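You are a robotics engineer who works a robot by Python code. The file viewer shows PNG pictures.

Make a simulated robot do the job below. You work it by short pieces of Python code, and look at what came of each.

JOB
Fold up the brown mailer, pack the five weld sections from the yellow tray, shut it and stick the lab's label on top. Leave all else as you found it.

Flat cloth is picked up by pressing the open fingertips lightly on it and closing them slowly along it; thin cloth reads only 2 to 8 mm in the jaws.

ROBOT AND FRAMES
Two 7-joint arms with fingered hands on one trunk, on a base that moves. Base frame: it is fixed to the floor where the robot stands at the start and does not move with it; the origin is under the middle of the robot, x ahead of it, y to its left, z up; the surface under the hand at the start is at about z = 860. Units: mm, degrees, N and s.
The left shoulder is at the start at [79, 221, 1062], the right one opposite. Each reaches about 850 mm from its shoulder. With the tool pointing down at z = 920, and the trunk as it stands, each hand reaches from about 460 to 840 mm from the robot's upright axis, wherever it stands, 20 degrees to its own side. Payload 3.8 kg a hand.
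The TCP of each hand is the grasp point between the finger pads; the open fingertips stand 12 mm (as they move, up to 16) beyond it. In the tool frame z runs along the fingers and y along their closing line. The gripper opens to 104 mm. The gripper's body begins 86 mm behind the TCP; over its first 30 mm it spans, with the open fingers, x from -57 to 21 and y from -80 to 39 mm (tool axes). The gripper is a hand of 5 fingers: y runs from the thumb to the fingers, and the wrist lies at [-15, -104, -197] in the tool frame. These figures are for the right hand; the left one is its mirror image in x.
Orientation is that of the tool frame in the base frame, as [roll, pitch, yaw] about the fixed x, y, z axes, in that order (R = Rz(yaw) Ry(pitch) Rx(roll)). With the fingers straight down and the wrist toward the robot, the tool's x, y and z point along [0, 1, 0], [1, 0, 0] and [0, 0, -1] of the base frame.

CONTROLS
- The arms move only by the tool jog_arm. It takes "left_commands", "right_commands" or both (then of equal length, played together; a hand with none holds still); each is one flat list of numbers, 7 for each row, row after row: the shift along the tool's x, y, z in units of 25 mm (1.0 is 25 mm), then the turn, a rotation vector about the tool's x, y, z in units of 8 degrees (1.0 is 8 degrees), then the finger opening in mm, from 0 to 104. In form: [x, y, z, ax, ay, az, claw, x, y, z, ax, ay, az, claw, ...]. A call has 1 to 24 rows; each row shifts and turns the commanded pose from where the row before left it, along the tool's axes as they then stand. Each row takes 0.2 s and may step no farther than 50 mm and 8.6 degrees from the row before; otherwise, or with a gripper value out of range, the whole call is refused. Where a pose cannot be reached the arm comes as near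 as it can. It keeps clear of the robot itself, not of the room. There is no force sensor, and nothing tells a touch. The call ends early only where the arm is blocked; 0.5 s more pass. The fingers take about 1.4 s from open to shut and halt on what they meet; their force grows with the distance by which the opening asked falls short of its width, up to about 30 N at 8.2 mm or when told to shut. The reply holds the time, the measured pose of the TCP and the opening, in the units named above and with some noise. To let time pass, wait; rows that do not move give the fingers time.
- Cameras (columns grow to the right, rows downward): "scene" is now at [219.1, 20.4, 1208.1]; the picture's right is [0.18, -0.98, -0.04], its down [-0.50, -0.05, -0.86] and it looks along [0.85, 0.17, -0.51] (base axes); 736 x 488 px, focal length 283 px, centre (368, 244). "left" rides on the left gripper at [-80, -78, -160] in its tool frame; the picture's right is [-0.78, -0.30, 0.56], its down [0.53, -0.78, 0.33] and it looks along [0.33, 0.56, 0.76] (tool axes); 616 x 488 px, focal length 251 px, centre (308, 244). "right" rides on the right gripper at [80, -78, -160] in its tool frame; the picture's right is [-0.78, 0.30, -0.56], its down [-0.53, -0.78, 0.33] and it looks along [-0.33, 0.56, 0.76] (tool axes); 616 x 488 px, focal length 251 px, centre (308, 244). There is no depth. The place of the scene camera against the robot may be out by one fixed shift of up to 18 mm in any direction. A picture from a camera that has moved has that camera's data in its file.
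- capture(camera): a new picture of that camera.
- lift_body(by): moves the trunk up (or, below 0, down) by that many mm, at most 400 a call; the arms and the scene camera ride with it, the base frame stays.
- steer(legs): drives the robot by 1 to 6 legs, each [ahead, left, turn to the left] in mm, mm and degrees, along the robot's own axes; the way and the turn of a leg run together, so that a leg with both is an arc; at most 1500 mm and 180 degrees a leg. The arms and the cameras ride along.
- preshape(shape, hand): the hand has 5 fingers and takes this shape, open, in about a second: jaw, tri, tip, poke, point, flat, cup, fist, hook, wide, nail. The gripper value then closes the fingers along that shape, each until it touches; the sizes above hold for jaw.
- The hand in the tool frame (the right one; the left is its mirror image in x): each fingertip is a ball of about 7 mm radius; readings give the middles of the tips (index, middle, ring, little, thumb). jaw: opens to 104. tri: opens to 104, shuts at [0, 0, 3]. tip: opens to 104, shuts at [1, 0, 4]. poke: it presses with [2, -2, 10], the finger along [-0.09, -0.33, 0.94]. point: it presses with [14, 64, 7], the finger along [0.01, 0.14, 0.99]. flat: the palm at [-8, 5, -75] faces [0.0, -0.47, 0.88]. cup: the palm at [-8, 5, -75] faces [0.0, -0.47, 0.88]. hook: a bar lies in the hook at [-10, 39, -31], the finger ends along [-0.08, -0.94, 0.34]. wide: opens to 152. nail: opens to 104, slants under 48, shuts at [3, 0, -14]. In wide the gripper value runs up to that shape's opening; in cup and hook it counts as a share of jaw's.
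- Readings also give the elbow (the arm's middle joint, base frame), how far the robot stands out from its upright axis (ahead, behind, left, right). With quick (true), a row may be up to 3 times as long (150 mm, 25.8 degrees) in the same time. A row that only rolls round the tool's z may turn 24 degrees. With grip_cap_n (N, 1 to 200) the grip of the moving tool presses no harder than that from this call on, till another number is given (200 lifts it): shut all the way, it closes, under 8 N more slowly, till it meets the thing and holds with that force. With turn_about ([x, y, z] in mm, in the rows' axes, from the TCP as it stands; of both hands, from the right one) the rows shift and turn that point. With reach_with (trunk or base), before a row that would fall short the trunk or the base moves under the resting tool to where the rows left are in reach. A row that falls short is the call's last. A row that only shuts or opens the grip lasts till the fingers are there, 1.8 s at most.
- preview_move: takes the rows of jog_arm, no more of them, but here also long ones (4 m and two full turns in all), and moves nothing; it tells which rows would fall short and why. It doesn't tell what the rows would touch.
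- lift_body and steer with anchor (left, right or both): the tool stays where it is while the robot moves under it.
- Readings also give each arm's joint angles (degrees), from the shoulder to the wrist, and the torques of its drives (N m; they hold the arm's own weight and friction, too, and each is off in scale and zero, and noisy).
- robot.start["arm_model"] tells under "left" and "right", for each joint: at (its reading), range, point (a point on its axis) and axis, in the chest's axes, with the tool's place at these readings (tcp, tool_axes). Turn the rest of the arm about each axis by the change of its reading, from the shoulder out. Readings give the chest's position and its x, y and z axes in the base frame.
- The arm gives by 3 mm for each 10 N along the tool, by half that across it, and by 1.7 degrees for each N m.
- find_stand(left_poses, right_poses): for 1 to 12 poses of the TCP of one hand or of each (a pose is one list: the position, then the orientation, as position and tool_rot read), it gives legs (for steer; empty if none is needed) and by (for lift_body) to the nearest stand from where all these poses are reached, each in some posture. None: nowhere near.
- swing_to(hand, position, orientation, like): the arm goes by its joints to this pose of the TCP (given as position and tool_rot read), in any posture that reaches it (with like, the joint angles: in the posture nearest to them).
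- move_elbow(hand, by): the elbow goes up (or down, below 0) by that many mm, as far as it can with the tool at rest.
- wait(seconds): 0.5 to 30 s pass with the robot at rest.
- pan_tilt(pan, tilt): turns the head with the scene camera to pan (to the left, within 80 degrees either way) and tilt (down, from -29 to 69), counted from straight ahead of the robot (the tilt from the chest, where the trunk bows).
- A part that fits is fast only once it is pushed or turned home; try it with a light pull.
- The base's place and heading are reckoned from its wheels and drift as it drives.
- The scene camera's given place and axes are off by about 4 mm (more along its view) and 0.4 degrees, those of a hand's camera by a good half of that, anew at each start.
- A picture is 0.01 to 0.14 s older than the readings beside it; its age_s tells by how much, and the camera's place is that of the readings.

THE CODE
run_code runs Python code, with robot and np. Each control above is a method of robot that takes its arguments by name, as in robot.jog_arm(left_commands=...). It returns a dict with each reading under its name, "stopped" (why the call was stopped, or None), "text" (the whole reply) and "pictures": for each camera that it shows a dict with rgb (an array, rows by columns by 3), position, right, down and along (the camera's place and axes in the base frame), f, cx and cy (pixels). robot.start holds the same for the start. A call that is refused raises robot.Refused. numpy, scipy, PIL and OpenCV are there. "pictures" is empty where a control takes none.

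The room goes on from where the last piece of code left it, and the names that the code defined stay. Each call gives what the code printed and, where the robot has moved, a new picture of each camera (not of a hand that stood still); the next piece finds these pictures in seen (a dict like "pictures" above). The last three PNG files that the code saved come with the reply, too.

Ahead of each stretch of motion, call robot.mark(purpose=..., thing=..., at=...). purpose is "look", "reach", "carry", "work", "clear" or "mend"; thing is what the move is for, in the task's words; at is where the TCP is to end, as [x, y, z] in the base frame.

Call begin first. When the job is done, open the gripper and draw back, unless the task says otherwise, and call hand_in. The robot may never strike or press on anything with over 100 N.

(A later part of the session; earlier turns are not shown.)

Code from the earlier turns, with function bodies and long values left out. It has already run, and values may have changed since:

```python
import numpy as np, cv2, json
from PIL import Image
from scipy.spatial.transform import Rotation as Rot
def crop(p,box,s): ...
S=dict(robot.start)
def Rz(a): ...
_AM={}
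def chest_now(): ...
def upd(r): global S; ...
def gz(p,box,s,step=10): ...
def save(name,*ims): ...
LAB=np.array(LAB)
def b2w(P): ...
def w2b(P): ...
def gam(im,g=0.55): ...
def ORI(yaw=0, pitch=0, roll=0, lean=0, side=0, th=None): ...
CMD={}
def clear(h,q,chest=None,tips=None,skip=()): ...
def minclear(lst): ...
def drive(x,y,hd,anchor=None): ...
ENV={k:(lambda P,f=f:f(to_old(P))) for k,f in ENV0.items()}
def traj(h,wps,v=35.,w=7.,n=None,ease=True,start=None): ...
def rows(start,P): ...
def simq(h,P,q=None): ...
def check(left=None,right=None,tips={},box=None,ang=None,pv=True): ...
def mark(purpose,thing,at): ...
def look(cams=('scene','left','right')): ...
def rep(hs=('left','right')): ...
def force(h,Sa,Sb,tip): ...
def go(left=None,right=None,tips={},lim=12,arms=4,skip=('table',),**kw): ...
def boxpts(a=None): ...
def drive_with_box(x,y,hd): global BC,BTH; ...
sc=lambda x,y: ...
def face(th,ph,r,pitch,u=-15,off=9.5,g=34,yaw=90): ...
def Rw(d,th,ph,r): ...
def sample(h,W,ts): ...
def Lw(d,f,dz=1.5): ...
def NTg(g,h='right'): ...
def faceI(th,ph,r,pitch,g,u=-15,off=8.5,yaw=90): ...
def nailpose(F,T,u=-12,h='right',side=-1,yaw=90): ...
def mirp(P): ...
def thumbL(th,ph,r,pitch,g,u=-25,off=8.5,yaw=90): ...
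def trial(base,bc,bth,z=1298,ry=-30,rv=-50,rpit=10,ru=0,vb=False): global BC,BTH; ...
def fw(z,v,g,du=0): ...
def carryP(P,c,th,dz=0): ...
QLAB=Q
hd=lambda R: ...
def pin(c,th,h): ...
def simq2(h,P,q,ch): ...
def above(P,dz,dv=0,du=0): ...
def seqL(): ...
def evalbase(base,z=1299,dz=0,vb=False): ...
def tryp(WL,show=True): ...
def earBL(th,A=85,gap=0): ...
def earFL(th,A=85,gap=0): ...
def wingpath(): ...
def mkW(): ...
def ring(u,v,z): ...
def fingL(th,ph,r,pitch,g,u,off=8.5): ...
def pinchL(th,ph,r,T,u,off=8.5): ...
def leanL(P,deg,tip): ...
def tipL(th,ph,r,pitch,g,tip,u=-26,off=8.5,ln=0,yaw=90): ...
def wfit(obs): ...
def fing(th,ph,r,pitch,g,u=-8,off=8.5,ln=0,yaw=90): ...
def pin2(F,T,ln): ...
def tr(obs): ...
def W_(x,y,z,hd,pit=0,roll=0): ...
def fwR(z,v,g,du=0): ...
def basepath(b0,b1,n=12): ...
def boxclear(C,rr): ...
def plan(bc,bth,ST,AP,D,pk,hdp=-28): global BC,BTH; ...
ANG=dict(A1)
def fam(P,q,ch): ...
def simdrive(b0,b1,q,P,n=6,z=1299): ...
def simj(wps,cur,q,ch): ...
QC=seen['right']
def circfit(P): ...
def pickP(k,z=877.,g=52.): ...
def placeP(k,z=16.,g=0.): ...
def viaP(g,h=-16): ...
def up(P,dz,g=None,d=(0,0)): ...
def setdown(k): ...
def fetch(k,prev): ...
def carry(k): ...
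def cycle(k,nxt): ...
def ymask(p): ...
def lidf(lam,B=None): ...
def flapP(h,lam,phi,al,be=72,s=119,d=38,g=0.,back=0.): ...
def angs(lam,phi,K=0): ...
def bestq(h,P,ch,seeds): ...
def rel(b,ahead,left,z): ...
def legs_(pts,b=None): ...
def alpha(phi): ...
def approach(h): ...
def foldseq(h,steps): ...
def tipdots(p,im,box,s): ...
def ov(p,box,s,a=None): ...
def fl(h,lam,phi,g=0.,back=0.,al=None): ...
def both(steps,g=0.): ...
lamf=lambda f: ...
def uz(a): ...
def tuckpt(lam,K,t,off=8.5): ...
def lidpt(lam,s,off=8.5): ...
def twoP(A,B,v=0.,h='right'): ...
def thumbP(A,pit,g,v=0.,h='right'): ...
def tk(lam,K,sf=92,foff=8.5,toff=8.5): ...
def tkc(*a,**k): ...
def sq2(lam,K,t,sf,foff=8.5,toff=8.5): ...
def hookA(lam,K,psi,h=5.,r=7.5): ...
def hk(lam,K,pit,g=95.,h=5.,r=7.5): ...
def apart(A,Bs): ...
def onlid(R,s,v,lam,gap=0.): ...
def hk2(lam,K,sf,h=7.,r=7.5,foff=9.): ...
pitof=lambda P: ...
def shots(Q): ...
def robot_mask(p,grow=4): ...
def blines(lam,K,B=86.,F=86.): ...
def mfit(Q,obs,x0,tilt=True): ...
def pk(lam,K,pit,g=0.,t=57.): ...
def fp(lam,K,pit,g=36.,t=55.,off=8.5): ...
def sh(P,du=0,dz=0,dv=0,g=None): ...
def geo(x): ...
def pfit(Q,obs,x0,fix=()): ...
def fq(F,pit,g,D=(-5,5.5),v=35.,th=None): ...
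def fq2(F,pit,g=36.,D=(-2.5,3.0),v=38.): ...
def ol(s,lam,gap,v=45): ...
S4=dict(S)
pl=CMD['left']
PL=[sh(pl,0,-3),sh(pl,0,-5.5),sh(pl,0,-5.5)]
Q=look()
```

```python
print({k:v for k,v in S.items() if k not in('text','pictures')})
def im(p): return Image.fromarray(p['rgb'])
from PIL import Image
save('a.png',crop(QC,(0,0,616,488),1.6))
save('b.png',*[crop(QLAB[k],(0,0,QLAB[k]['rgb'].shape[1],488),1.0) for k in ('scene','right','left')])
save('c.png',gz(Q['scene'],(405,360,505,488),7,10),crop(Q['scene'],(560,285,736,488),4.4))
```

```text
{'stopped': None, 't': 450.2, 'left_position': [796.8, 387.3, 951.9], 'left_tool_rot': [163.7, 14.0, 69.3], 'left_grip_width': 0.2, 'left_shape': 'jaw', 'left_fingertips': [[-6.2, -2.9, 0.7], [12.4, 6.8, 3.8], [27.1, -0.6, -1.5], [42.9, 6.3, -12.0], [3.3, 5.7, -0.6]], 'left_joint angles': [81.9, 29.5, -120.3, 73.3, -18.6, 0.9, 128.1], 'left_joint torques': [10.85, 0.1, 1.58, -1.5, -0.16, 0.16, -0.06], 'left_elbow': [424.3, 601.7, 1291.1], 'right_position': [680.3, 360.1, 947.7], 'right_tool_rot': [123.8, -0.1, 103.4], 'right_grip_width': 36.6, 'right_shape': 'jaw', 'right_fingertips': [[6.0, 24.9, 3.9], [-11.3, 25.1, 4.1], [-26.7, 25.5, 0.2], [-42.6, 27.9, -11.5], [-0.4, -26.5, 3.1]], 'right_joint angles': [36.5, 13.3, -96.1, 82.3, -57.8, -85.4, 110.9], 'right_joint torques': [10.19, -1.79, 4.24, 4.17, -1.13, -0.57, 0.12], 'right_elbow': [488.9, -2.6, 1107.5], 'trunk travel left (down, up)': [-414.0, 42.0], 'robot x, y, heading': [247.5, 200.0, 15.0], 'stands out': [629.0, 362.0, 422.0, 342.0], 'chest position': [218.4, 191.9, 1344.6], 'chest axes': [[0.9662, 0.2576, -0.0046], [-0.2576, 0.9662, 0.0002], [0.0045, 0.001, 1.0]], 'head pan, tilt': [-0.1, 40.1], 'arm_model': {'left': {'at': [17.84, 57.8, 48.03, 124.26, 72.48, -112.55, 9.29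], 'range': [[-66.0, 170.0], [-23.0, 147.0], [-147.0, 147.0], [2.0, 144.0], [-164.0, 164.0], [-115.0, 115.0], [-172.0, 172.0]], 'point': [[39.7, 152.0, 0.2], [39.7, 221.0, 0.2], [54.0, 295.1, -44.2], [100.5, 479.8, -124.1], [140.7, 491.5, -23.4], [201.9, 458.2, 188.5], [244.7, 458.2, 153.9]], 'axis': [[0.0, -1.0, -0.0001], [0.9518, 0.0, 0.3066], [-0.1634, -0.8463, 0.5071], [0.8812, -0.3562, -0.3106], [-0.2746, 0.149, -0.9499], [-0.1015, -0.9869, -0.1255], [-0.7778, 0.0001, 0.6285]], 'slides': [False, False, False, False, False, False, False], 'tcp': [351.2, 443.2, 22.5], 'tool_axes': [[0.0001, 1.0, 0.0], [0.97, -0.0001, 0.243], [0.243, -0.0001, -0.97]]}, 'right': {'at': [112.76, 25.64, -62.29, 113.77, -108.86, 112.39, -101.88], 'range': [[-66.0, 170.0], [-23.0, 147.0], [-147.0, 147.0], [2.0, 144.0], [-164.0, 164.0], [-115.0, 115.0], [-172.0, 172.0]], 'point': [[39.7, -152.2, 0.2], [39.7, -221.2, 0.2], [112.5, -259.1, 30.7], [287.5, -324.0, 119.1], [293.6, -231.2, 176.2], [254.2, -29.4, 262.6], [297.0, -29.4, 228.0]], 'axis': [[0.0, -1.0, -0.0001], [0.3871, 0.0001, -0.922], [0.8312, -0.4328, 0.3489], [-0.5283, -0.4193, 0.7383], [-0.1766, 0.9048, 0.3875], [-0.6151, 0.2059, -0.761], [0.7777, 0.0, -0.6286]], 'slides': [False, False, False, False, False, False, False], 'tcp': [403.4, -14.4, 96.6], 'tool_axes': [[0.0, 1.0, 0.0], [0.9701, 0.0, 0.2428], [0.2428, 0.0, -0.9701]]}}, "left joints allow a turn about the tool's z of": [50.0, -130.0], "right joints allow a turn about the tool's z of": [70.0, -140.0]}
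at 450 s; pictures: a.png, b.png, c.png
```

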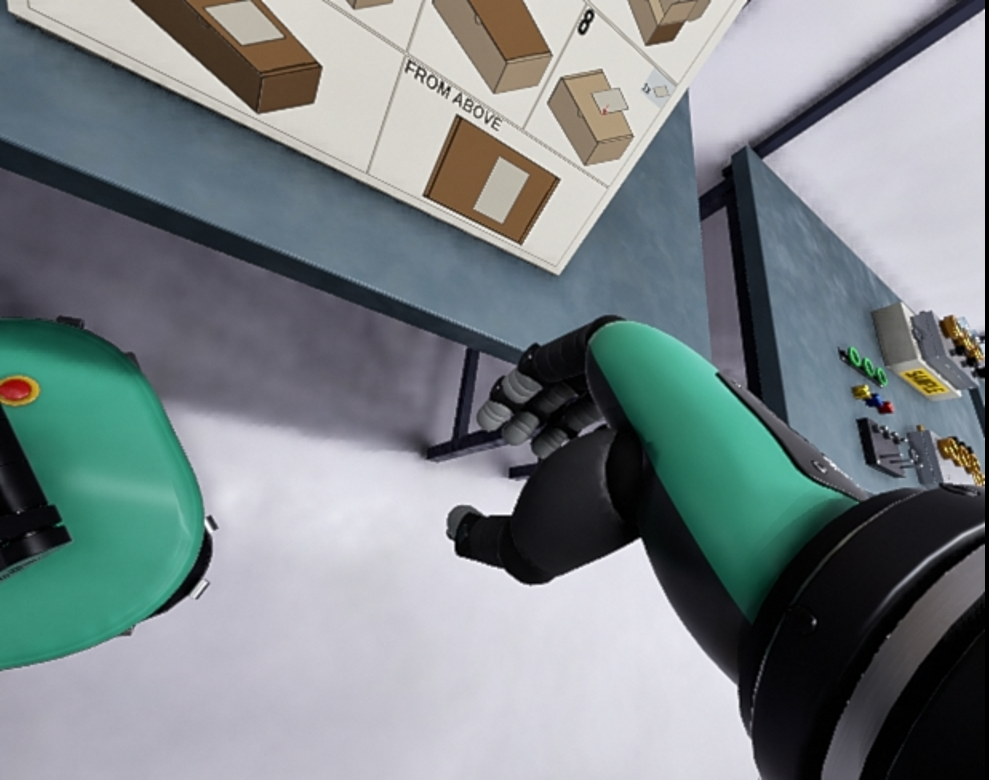

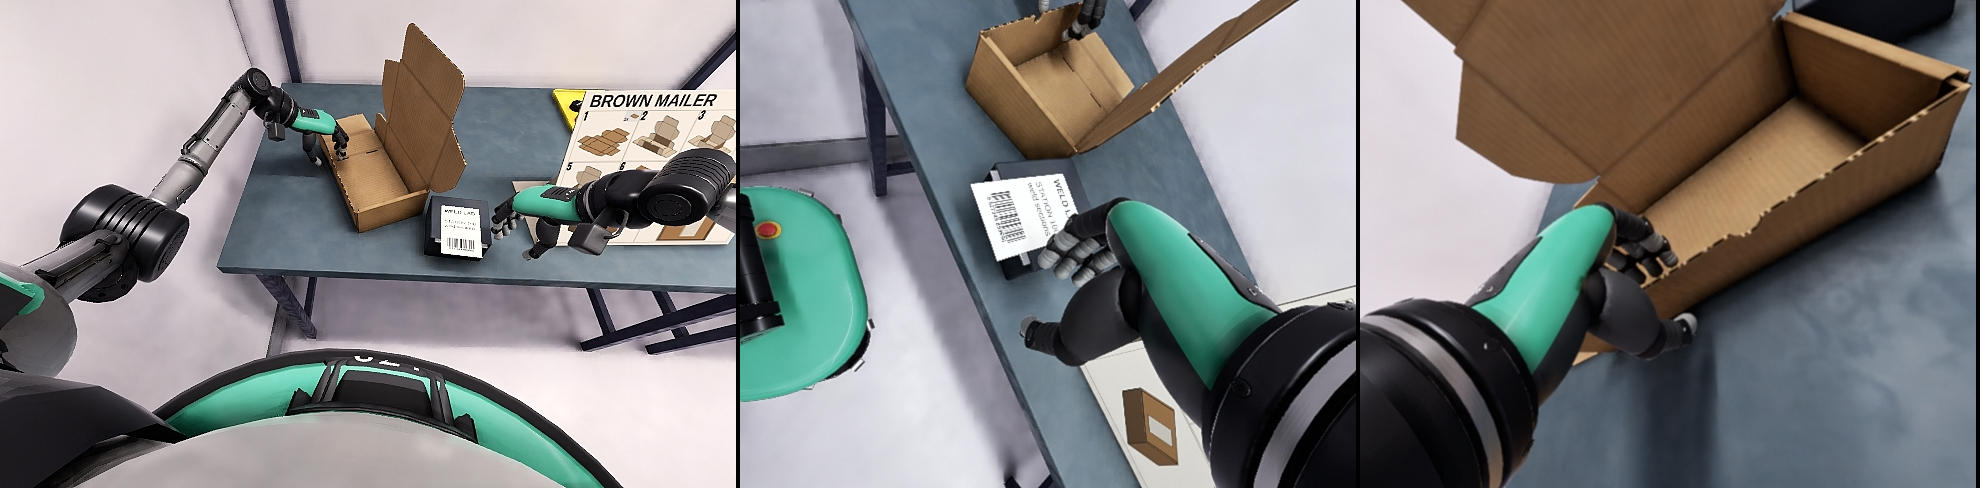

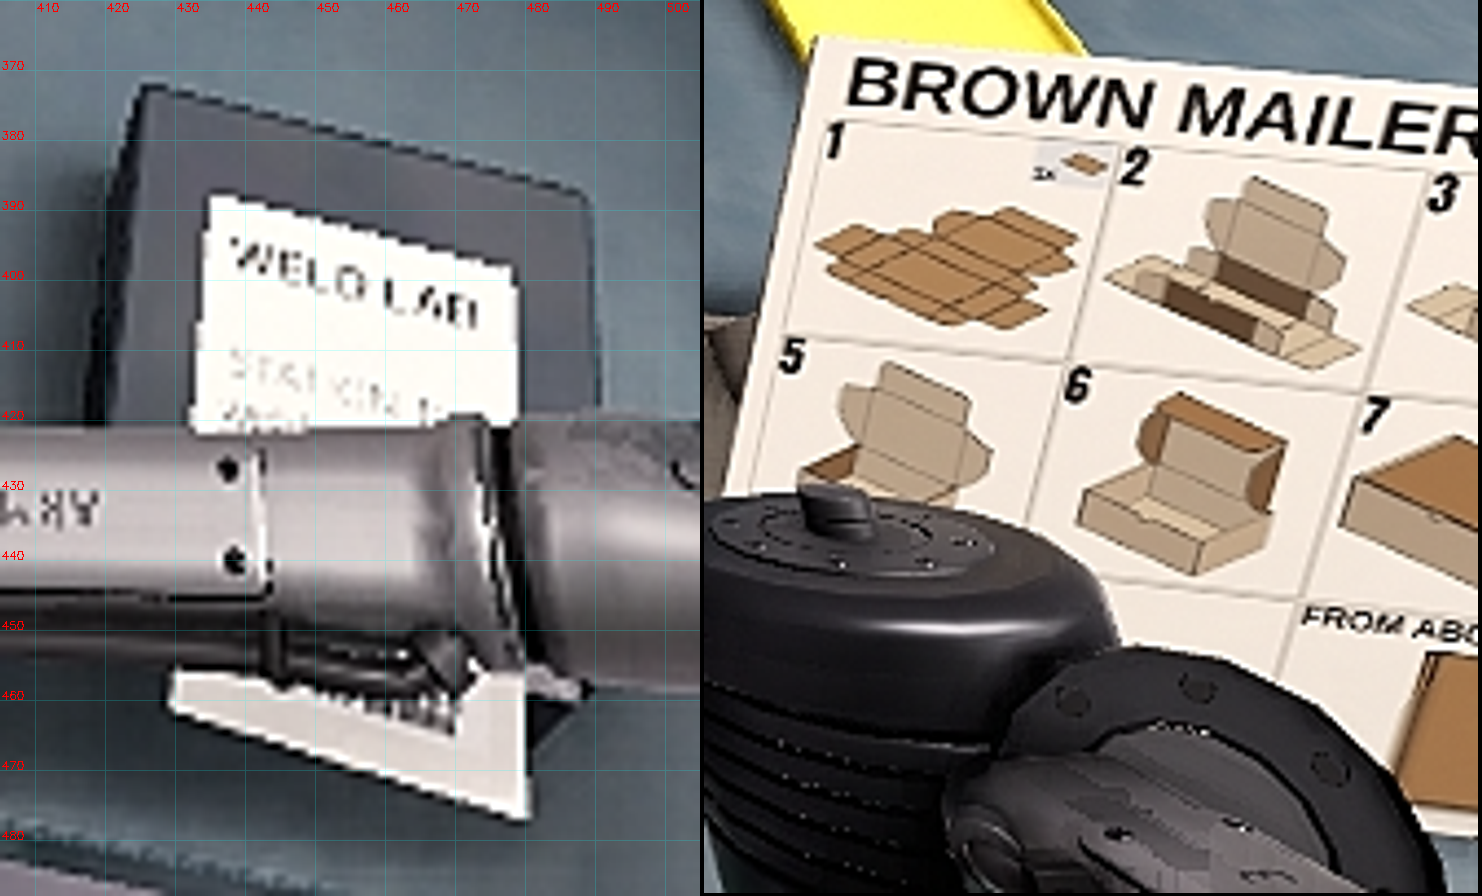

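```python
Hh=cv2.getPerspectiveTransform(np.float32([(458,115),(559,179),(523,244),(424,194)]),np.float32([(83,124),(83,-124),(-83,-124),(-83,124)]))
print(cv2.perspectiveTransform(np.float32([[(501,156),(529,173),(502,223),(474,209)]]),Hh))
def rpy(R): return list(Rot.from_matrix(R).as_euler('xyz',degrees=True))
def P6(P): return [float(v) for v in P[0]]+[float(v) for v in rpy(P[1])]
for psi in (0,20,35,50,65):
  for pit in (55,70):
    pick=W_(489,122-psi*.3,930,psi,pit); pre=(pick[0]-pick[1][:,2]*40,pick[1],40)
    place=(b2w([-37,-25-psi*.3,105]),ORI(psi,pit,0),0)
    lp=(b2w([55,-25,90]),ORI(-30,25,-15),0)
    r1=robot.find_stand(right_poses=[P6(pre),P6(pick)])
    r2=robot.find_stand(right_poses=[P6(pre),P6(pick),P6(place)],left_poses=[P6(lp)])
    print(psi,pit,r1['text'][:110].replace('\n',' | '),'||',r2['text'][:110].replace('\n',' | '))
```

```text
[[[ 60.2  14.8]
  [ 60.6 -55.9]
  [-61.8 -54.1]
  [-62.9  17.1]]]
0 55 legs: [[-75.0, 75.0, 0.0]] | by: 0.0 || legs: [[0.0, 150.0, 0.0], [0.0, 0.0, -30.0]] | by: -100.0
0 70 legs: [[0.0, 75.0, 0.0]] | by: 0.0 || legs: [[75.0, 75.0, 0.0]] | by: -200.0
20 55 legs: [] | by: 0.0 || legs: [[0.0, 0.0, -15.0]] | by: -100.0
20 70 legs: [] | by: 0.0 || legs: [[0.0, 0.0, -15.0]] | by: -100.0
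35 55 legs: [] | by: 0.0 || legs: [[0.0, 0.0, -15.0]] | by: -100.0
35 70 legs: [] | by: 0.0 || legs: [[75.0, 75.0, 0.0]] | by: -200.0
50 55 legs: [] | by: 0.0 || legs: [[0.0, 0.0, -15.0]] | by: -100.0
50 70 legs: [] | by: 0.0 || legs: [[75.0, 0.0, 0.0]] | by: -200.0
65 55 legs: [] | by: 0.0 || legs: [[75.0, 75.0, 0.0]] | by: -200.0
65 70 legs: [] | by: 0.0 || legs: [] | by: -200.0
at 450 s; pictures: scene
```

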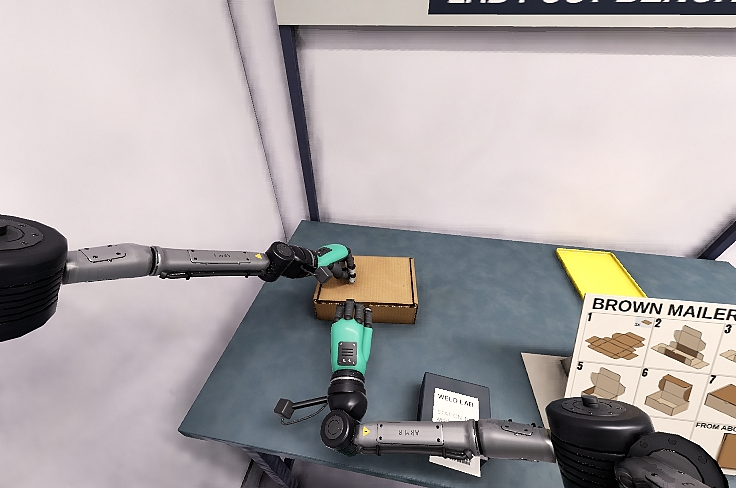

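```python
save('a.png',gam(gz(QLAB['right'],(215,145,365,295),6,10),.6),gam(gz(QLAB['scene'],(410,180,510,280),9,10),.6))
print(QLAB['right']['position'],QLAB['scene']['position'])
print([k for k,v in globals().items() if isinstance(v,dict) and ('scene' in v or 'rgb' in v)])
```

```text
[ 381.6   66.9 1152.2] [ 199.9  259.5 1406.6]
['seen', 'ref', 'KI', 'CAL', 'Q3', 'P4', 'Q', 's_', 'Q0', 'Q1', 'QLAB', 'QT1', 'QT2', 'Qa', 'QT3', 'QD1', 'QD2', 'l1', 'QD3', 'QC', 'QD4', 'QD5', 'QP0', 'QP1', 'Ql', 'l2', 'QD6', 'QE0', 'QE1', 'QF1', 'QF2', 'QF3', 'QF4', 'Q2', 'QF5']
at 450 s; pictures: a.png
```

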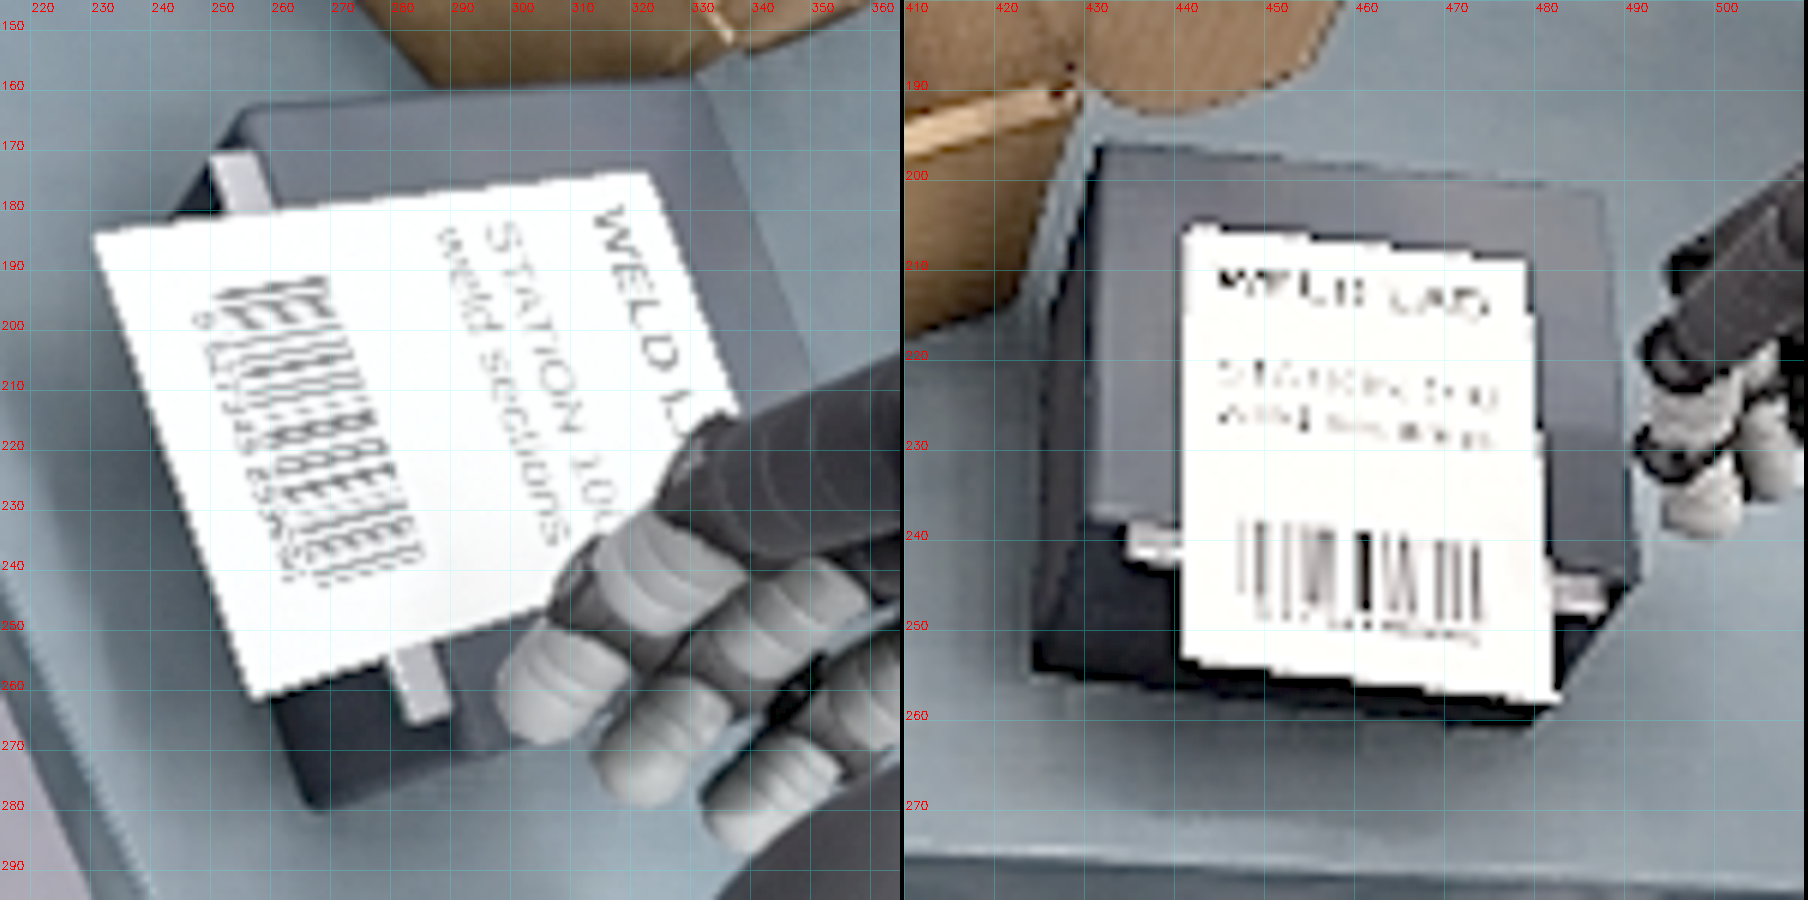

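```python
def pickpath(psi,pit,g=44,off=(0,0),y=118):
    o=np.array([off[0],off[1],0.])
    pick=W_(487,y,930,psi,pit); pick=(pick[0]+o,pick[1],g)
    hd=np.array([np.cos(np.radians(psi)),np.sin(np.radians(psi)),0])
    pre=(pick[0]-hd*42+[0,0,4],pick[1],g)
    c=CMD['right']
    w1=(c[0]+[-60,-25,60],c[1],g)
    w2=(pre[0]+[40,105,75],ORI(0,(pit+56)/2,0,th=(psi+13)/2),g)
    w3=(pre[0]+[-2,30,20],pick[1],g)
    return traj('right',[w1,w2,w3,pre,pick],v=35,w=6)
for psi,pit in ((0,70),(10,70),(15,65),(20,70),(20,60),(30,60)):
    P=pickpath(psi,pit); print('---',psi,pit); check(right=P,pv=True)
```

```text
--- 0 70
right 14 rows; ikerr 0.0 margin [58. 38. 38. 31. 58.  1. 55.] q end [  -4.   35.  -87.   95. -102. -110.  117.] elbow [ 333. -157. 1090.]
    {'table': (37, 'thumb', 13), 'printer': (12, 'f0', 13), 'label': (8, 'f0', 13), 'card': (127, 'upper', 1), 'wall': (312, 'cam', 0)}
    arms apart (42, 'cam', 'f0', 1)
    preview: right hand would fall short: row 8, 9, 10, 11, 12 (row 8: the arm would meet the robot's body; short by 22.0 mm and 1.0 degrees; no clear posture reaches the last pose from here; it does with the base 0.0 mm ahead and 100.0 to the left; it does with the tool turned by [7.0, 21.0, 20.0] degrees about the base axes; with reach_with the robot looks for a place from which the rows are in reach) | right 
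--- 10 70
right 14 rows; ikerr 0.0 margin [68. 38. 33. 28. 61.  1. 52.] q end [   6.   41. -100.   98.  -99. -110.  120.] elbow [ 374. -171. 1106.]
    {'table': (37, 'thumb', 13), 'printer': (12, 'f1', 13), 'label': (8, 'f0', 13), 'card': (127, 'upper', 1), 'wall': (312, 'cam', 0)}
    arms apart (41, 'cam', 'f0', 1)
    preview: right hand would fall short: row 8, 9, 10, 11, 12 (row 8: the arm would meet the robot's body; short by 22.0 mm and 1.0 degrees; no clear posture reaches the last pose from here; it does with the base 71.0 mm ahead and 71.0 to the left; it does with the tool turned by [2.0, 11.0, 10.0] degrees about the base axes; with reach_with the robot looks for a place from which the rows are in reach) | right 
--- 15 65
right 14 rows; ikerr 0.0 margin [78. 38. 28. 25. 67.  1. 51.] q end [  16.   44. -112.  103.  -92. -110.  121.] elbow [ 410. -176. 1122.]
    {'table': (37, 'thumb', 13), 'printer': (10, 'f1', 13), 'label': (7, 'f0', 13), 'card': (127, 'upper', 1), 'wall': (312, 'cam', 0)}
    arms apart (41, 'cam', 'f0', 1)
    preview: right hand would fall short: row 8, 9, 10, 11, 12 (row 8: the arm would meet the robot's body; short by 30.0 mm and 1.0 degrees; another posture of the arm reaches the last pose; with reach_with the robot looks for a place from which the rows are in reach) | right fingertips at the last pose, as now bent (base frame): [[499.0, 129.0, 952.0], [503.0, 112.0, 952.0], [504.0, 96.0, 954.0], [499.0, 78.0,
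--- 20 70
right 14 rows; ikerr 0.0 margin [80. 38. 25. 26. 63.  1. 47.] q end [  17.   44. -114.   99.  -97. -110.  125.] elbow [ 415. -175. 1123.]
    {'table': (37, 'thumb', 13), 'printer': (11, 'f1', 13), 'label': (8, 'f0', 13), 'card': (127, 'upper', 1), 'wall': (312, 'cam', 0)}
    arms apart (41, 'cam', 'f0', 1)
    preview: right hand would fall short: row 8, 9, 10, 11, 12 (row 8: the arm would meet the robot's body; short by 34.0 mm and 1.0 degrees; another posture of the arm reaches the last pose; with reach_with the robot looks for a place from which the rows are in reach) | right fingertips at the last pose, as now bent (base frame): [[496.0, 129.0, 953.0], [502.0, 113.0, 953.0], [504.0, 96.0, 955.0], [500.0, 78.0,
--- 20 60
right 14 rows; ikerr 0.0 margin [88. 38. 21. 22. 73.  2. 50.] q end [  26.   47. -123.  109.  -87. -108.  122.] elbow [ 441. -179. 1140.]
    {'table': (38, 'thumb', 13), 'printer': (8, 'f1', 13), 'label': (6, 'f1', 12), 'card': (127, 'upper', 1), 'wall': (312, 'cam', 0)}
    arms apart (41, 'cam', 'f0', 1)
    preview: right hand would fall short: row 7, 8, 9, 10, 11, 12 (row 7: the arm would meet the robot's body; short by 8.0 mm and 0.0 degrees; another posture of the arm reaches the last pose; with reach_with the robot looks for a place from which the rows are in reach) | right fingertips at the last pose, as now bent (base frame): [[500.0, 130.0, 950.0], [506.0, 114.0, 950.0], [508.0, 98.0, 953.0], [505.0, 80.
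--- 30 60
right 14 rows; ikerr 0.0 margin [93. 38. 17. 19. 68. 10. 45.] q end [  30.   52. -127.  110.  -92. -101.  127.] elbow [ 450. -197. 1162.]
    {'table': (38, 'thumb', 13), 'printer': (8, 'f1', 13), 'label': (6, 'f1', 12), 'card': (127, 'upper', 1), 'wall': (312, 'cam', 0)}
    arms apart (41, 'cam', 'f0', 1)
    preview: right hand would fall short: row 7, 8, 9, 10, 11, 12 (row 7: the arm would meet the robot's body; short by 5.0 mm and 0.0 degrees; another posture of the arm reaches the last pose; with reach_with the robot looks for a place from which the rows are in reach) | right fingertips at the last pose, as now bent (base frame): [[497.0, 132.0, 950.0], [506.0, 117.0, 950.0], [511.0, 102.0, 953.0], [511.0, 84
at 450 s; pictures: scene
```

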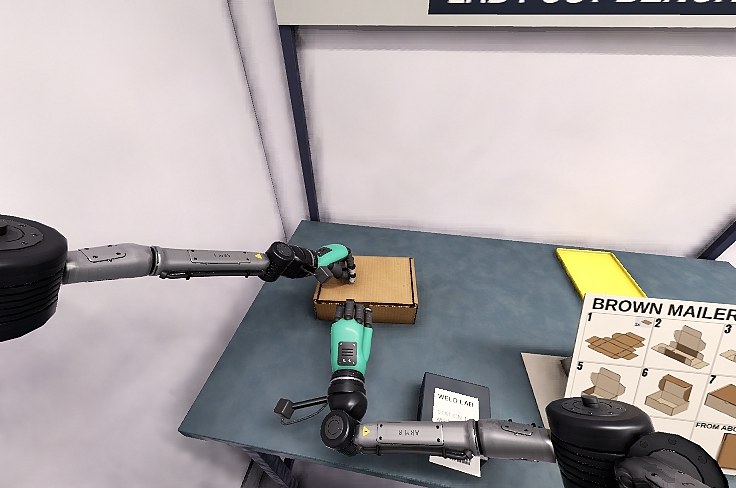

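```python
def pickpath2(psi,pit,back,lft=0,g=44,y=122):
    o=Rz(15)@np.array([back,-lft,0.])
    pick=W_(487,y,930,psi,pit); pick=(pick[0]+o,pick[1],g)
    hd=np.array([np.cos(np.radians(psi)),np.sin(np.radians(psi)),0])
    pre=(pick[0]-hd*42+[0,0,4],pick[1],g)
    c=CMD['right']
    w2=(pre[0]+[-4,70,6],ORI(0,(2*pit+56)/3,0,th=(2*psi+13)/3),g)
    return traj('right',[w2,pre,pick],v=35,w=6)
for back,lft in ((150,0),(150,40),(190,0),(190,40),(230,0)):
  for psi,pit in ((0,70),(8,66)):
    P=pickpath2(psi,pit,back,lft); print('---',back,lft,psi,pit)
    sq=simq('right',P); qs=np.array([s[0] for s in sq]); rg=_AM['right']['rng']
    print('  margin',np.minimum(qs-rg[:,0],rg[:,1]-qs).min(0).round(),qs[-1].round(),robot.preview_move(right_commands=rows(CMD['right'],P))['text'][:150])
```

```text
--- 150 0 0 70
  margin [91. 38. 42. 50. 87.  1. 51.] [  27.   32. -103.   90.  -74. -110.  121.] right hand would fall short: row 7 (row 7: the arm would meet the robot's body; short by 34.0 mm and 3.0 degrees; another posture of the arm reaches t
--- 150 0 8 66
  margin [93. 38. 39. 44. 87.  8. 49.] [  30.   38. -106.   96.  -74. -102.  123.] right hand would fall short: row 6, 7 (row 6: the arm would meet the robot's body; short by 16.0 mm and 1.0 degrees; another posture of the arm reache
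--- 150 40 0 70
  margin [91. 38. 41. 47. 87.  2. 48.] [  27.   38. -103.   92.  -74. -109.  124.] right hand would fall short: row 7, 8 (row 7: the arm would meet the robot's body; short by 30.0 mm and 2.0 degrees; another posture of the arm reache
--- 150 40 8 66
  margin [93. 39. 38. 41. 86.  9. 45.] [  30.   44. -106.   98.  -75. -101.  127.] right hand would fall short: row 7, 8 (row 7: the arm would meet the robot's body; short by 21.0 mm and 1.0 degrees; another posture of the arm reache
--- 190 0 0 70
  margin [93. 38. 44. 53. 90.  6. 49.] [  29.   30. -100.   86.  -71. -105.  123.] every row is in reach
right fingertips at the last pose, as now bent (base frame): [[683.0, 178.0, 953.0], [683.0, 161.0, 953.0], [679.0, 145.0, 955.0
--- 190 0 8 66
  margin [95. 38. 42. 46. 90. 13. 47.] [  32.   37. -103.   93.  -71.  -98.  125.] every row is in reach
right fingertips at the last pose, as now bent (base frame): [[683.0, 180.0, 952.0], [686.0, 163.0, 952.0], [685.0, 147.0, 955.0
--- 190 40 0 70
  margin [93. 38. 44. 49. 90.  7. 46.] [  30.   36. -101.   88.  -71. -104.  126.] every row is in reach
right fingertips at the last pose, as now bent (base frame): [[693.0, 139.0, 953.0], [693.0, 122.0, 953.0], [690.0, 106.0, 955.0
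--- 190 40 8 66
  margin [95. 39. 41. 44. 89. 14. 43.] [  32.   43. -103.   94.  -72.  -97.  129.] every row is in reach
right fingertips at the last pose, as now bent (base frame): [[694.0, 141.0, 952.0], [696.0, 124.0, 952.0], [695.0, 108.0, 955.0
--- 230 0 0 70
  margin [95. 38. 47. 56. 93. 10. 48.] [  32.   28.  -98.   81.  -69. -101.  124.] every row is in reach
right fingertips at the last pose, as now bent (base frame): [[721.0, 188.0, 953.0], [721.0, 171.0, 953.0], [718.0, 155.0, 955.0
--- 230 0 8 66
  margin [98. 39. 44. 50. 92. 17. 45.] [  34.   35. -101.   88.  -69.  -93.  127.] every row is in reach
right fingertips at the last pose, as now bent (base frame): [[722.0, 190.0, 953.0], [724.0, 173.0, 952.0], [723.0, 157.0, 955.0
at 450 s; pictures: scene
```

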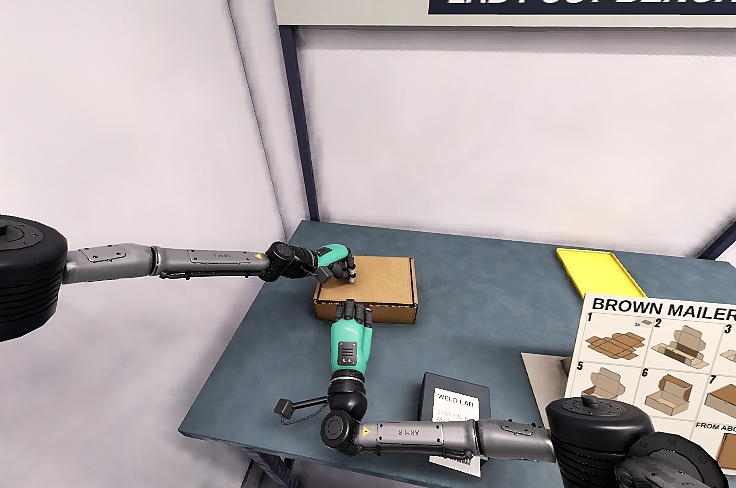

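```python
pl=CMD['left']
PL=[sh(pl,0,6),sh(pl,2,18),sh(pl,6,36),sh(pl,8,46)]
mark('clear','lid of the mailer',PL[-1][0])
check(left=PL,pv=False)
go(left=PL,quiet=True)
upd(robot.wait(seconds=1))
Q=look(); shots(Q); rep(['left'])
save('c.png',gz(Q['scene'],(305,245,425,335),8,5),gz(Q['right'],(130,190,420,420),3.13,20))
```

```text
left 4 rows; ikerr 0.0 margin [ 79.  52.  20.  67. 146. 113.  40.] q end [  91.   29. -127.   77.  -15.    2.  132.] elbow [ 427.  601. 1330.]
    {'table': (78, 'f2', 0), 'printer': (232, 'cam', 0), 'label': (252, 'cam', 0), 'card': (406, 'cam', 0), 'wall': (65, 'upper', 1)}
    arms apart (67, 'thumb', 'f0', 0)
lam 90 R fingers s,off [(np.float64(200.7), np.float64(25.7)), (np.float64(199.8), np.float64(25.7))] thumb t,n 23.0 73.5 tip [-77.3   0.    7.7]
L thumb s,off 87.2 51.7 F right [ 4.   0.8 -0.1] F left [-0.2 -0.4  0.2]
L box [ -8.   39.7 130.1] err [ 1.4 -0.4 -0. ] [1.7 1.  1.2] rot [ 0.1 -0.4  0.1] g 0.2 q [  91.   29. -127.   77.  -14.    1.  131.] elb [ 428.  603. 1331.]
    tips [-13.4  37.  129.5] [  4.1  42.  124.5] [  4.2  62.8 123.6] [ 18.1  76.3 132.4] [ -2.1  39.2 131.6] tq [17.05, -0.85, 6.15, -2.43, 0.02, -0.3, 0.04]
t 452.4 chest [219.8, 193.4, 1345.6]
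at 453 s; pictures: scene, left, a.png, b.png, c.png
```

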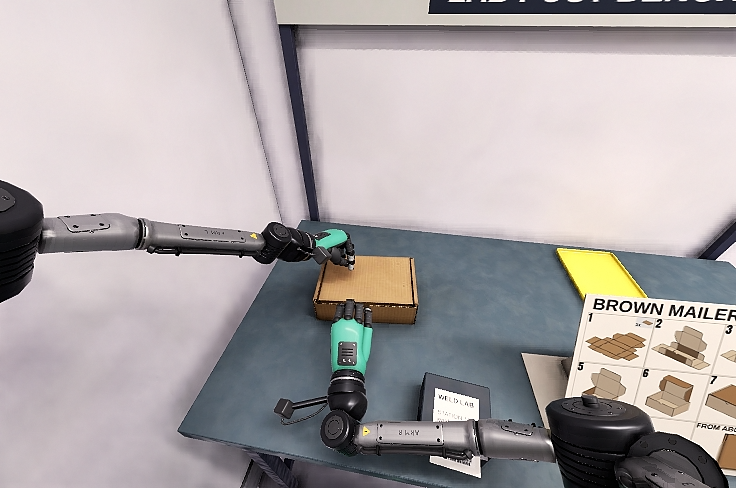

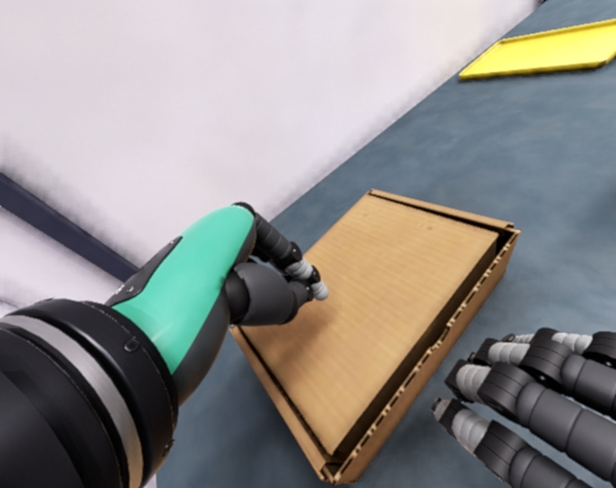

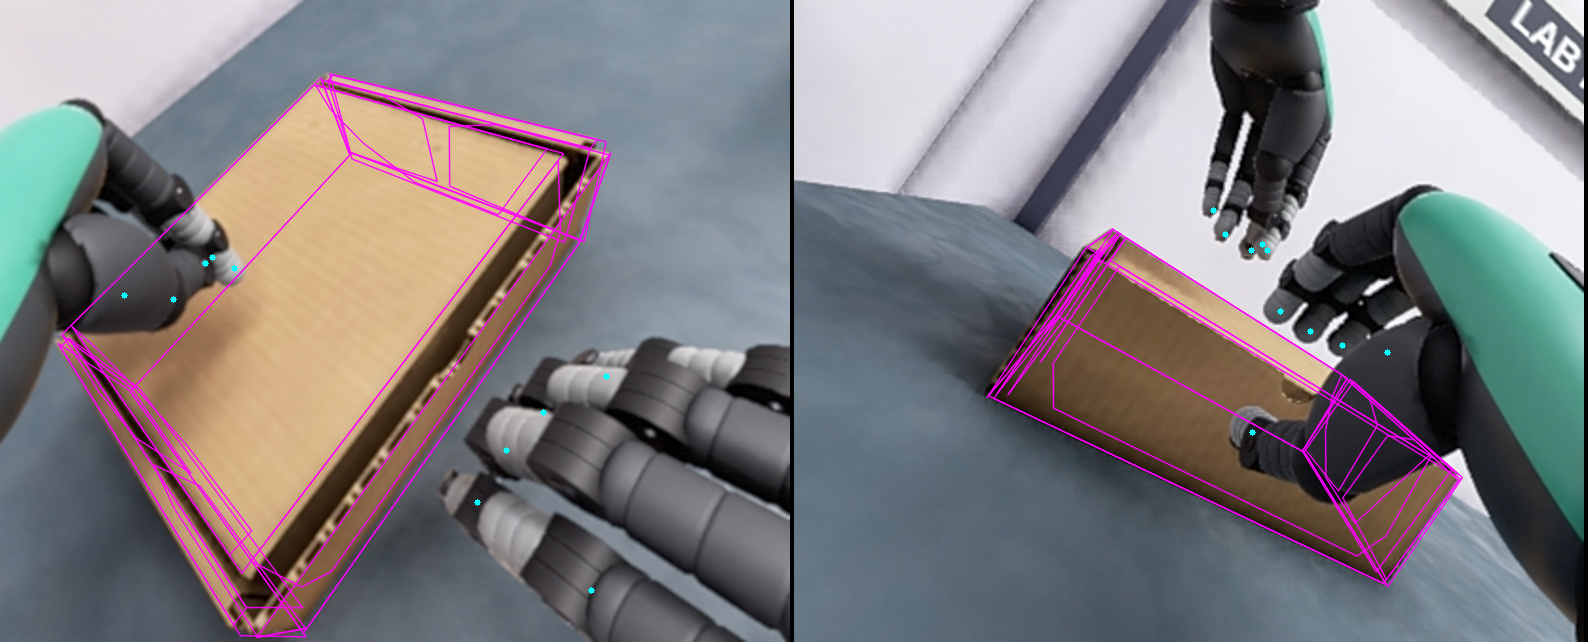

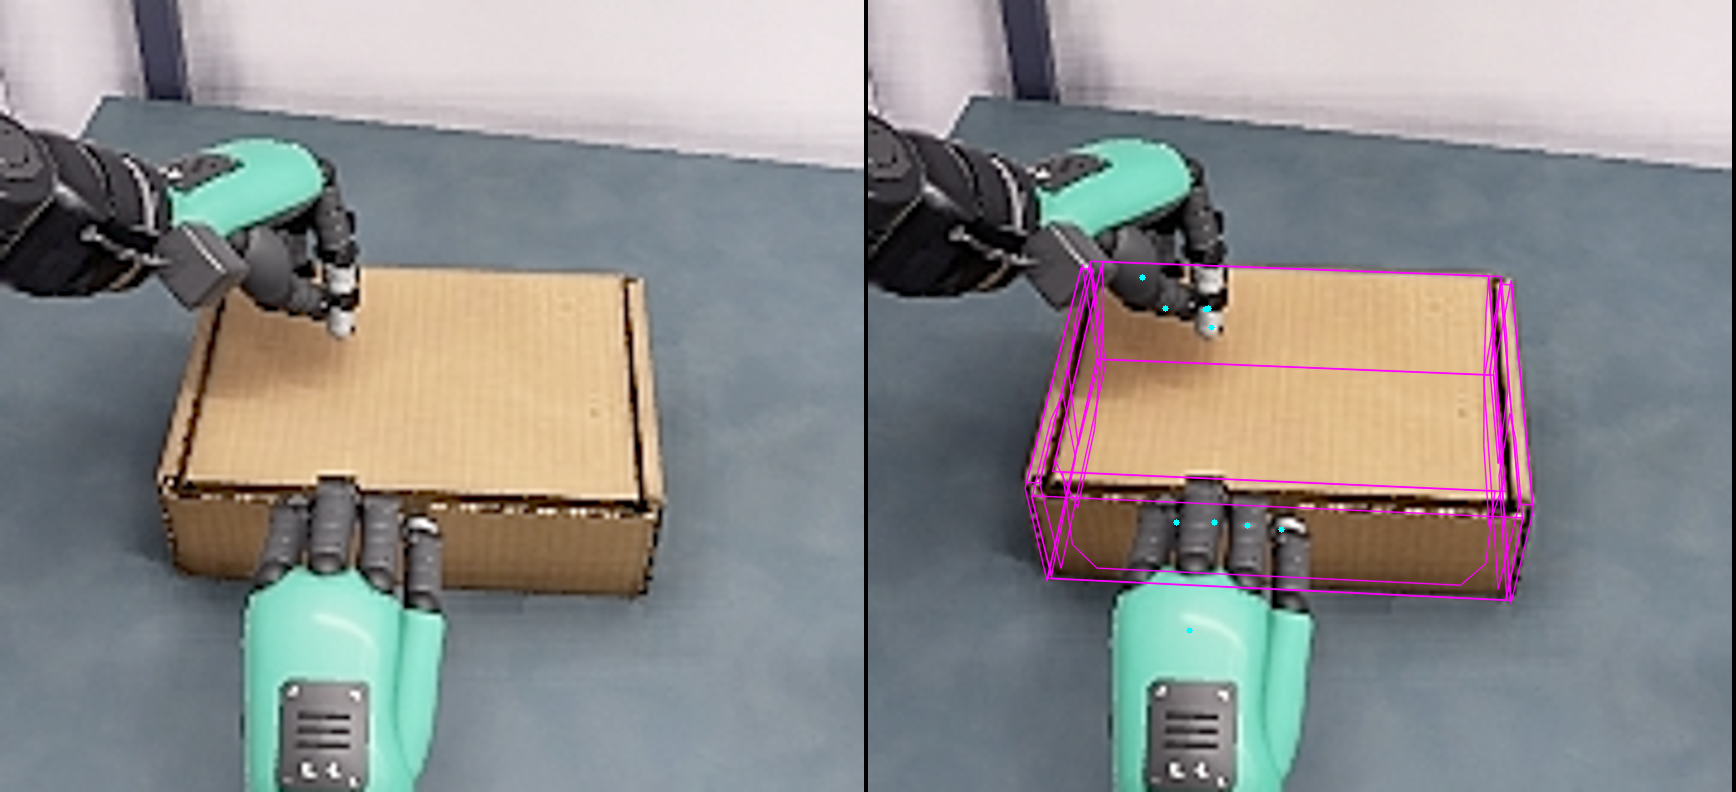

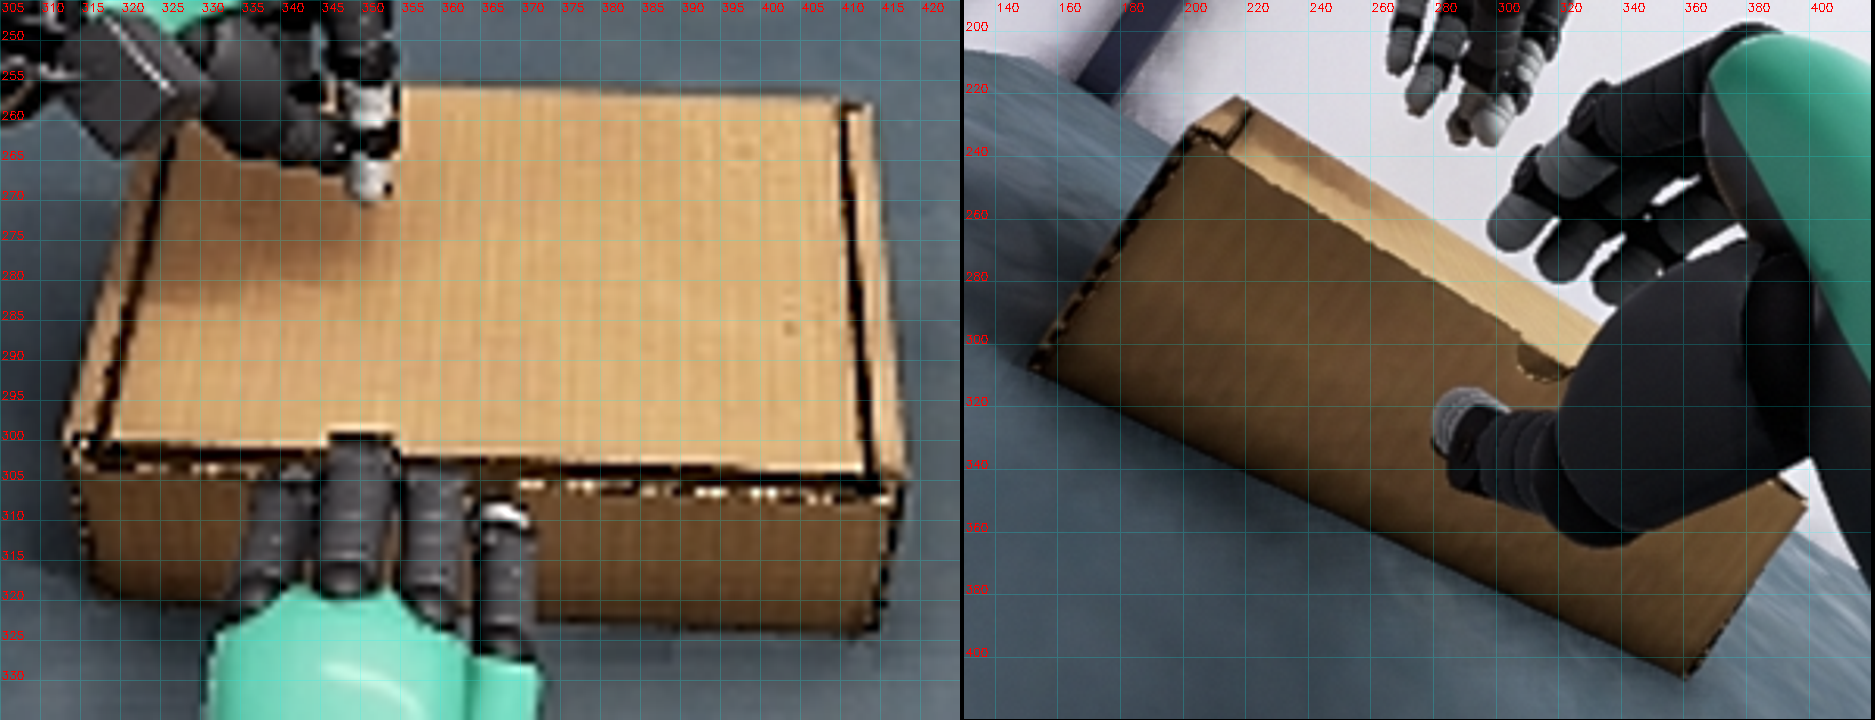

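```python
QS=Q
ch=chest_now(); print(ch[0])
ok=True
for d in range(0,230,20):
    c=(ch[0]-Rz(15)@np.array([d,0,0.]),ch[1])
    cr=clear('right',np.array(S['right_joint angles']),chest=c); cl=clear('left',np.array(S['left_joint angles']),chest=c)
    print(d,minclear([cr]),minclear([cl])['wall'])
```

```text
[ 219.8  193.4 1345.6]
0 {'table': (58, 'thumb', 0), 'printer': (46, 'fore', 0), 'label': (47, 'fore', 0), 'card': (132, 'upper', 0), 'wall': (307, 'cam', 0)} (63, 'upper', 0)
20 {'table': (58, 'thumb', 0), 'printer': (53, 'fore', 0), 'label': (47, 'fore', 0), 'card': (148, 'upper', 0), 'wall': (310, 'cam', 0)} (67, 'upper', 0)
40 {'table': (58, 'thumb', 0), 'printer': (63, 'fore', 0), 'label': (52, 'fore', 0), 'card': (164, 'upper', 0), 'wall': (314, 'cam', 0)} (71, 'upper', 0)
60 {'table': (58, 'thumb', 0), 'printer': (76, 'fore', 0), 'label': (60, 'fore', 0), 'card': (181, 'upper', 0), 'wall': (318, 'cam', 0)} (74, 'upper', 0)
80 {'table': (58, 'thumb', 0), 'printer': (78, 'palm', 0), 'label': (72, 'fore', 0), 'card': (197, 'upper', 0), 'wall': (321, 'cam', 0)} (78, 'upper', 0)
100 {'table': (58, 'thumb', 0), 'printer': (75, 'palm', 0), 'label': (86, 'fore', 0), 'card': (214, 'upper', 0), 'wall': (325, 'cam', 0)} (82, 'upper', 0)
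120 {'table': (58, 'thumb', 0), 'printer': (76, 'palm', 0), 'label': (87, 'palm', 0), 'card': (231, 'upper', 0), 'wall': (328, 'cam', 0)} (85, 'upper', 0)
140 {'table': (58, 'thumb', 0), 'printer': (82, 'palm', 0), 'label': (86, 'palm', 0), 'card': (248, 'upper', 0), 'wall': (332, 'cam', 0)} (89, 'upper', 0)
160 {'table': (58, 'thumb', 0), 'printer': (87, 'palm', 0), 'label': (89, 'palm', 0), 'card': (265, 'upper', 0), 'wall': (336, 'cam', 0)} (93, 'upper', 0)
180 {'table': (58, 'thumb', 0), 'printer': (85, 'f3', 0), 'label': (94, 'palm', 0), 'card': (282, 'upper', 0), 'wall': (339, 'cam', 0)} (96, 'upper', 0)
200 {'table': (58, 'thumb', 0), 'printer': (82, 'f3', 0), 'label': (97, 'palm', 0), 'card': (300, 'upper', 0), 'wall': (343, 'cam', 0)} (100, 'upper', 0)
220 {'table': (58, 'thumb', 0), 'printer': (80, 'f3', 0), 'label': (94, 'f3', 0), 'card': (317, 'upper', 0), 'wall': (347, 'cam', 0)} (104, 'upper', 0)
at 453 s; pictures: none, as the robot has not moved
```

```python
tgt=np.array([247.5,200])-Rz(15)[:2,:2]@np.array([220,0.])
mark('reach',"lab's label on the printer",CMD['right'][0]-Rz(15)@np.array([220,0,0.]))
drive(tgt[0],tgt[1],15)
print(S['robot x, y, heading'],S['stopped']); rep()
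Q=look()
save('a.png',crop(Q['scene'],(0,0,736,488),1.3),crop(Q['right'],(0,0,616,488),1.3))
```

```text
[36.4, 142.7, 15.3] None
L box [-226.6   28.9  130. ] err [0. 0. 0.] [ 0.3 -0.4  1.1] rot [0. 0. 0.] g 0.2 q [  91.   29. -127.   77.  -14.    1.  131.] elb [ 213.  546. 1330.]
    tips [-232.    26.1  129.5] [-214.5   31.2  124.4] [-214.5   52.   123.5] [-200.6   65.5  132.3] [-220.7   28.3  131.6] tq [17.18, -0.94, 6.27, -2.43, 0.04, -0.21, 0.04]
R box [-351.5   23.7   85.9] err [0. 0. 0.] [ 0.6 -0.8  0.6] rot [0. 0. 0.] g 36.6 q [ 36.  13. -96.  82. -58. -85. 111.] elb [ 276.  -62. 1107.]
    tips [-334.6   30.3  104.4] [-333.6   13.1  104.4] [-336.1   -2.4  106.9] [-343.8  -18.7  115.4] [-363.6   22.9   62.2] tq [10.19, -1.59, 4.27, 4.08, -1.13, -0.53, 0.12]
t 454.9 chest [8.8, 134.2, 1344.8]
at 455 s; pictures: scene, right, left, a.png
```

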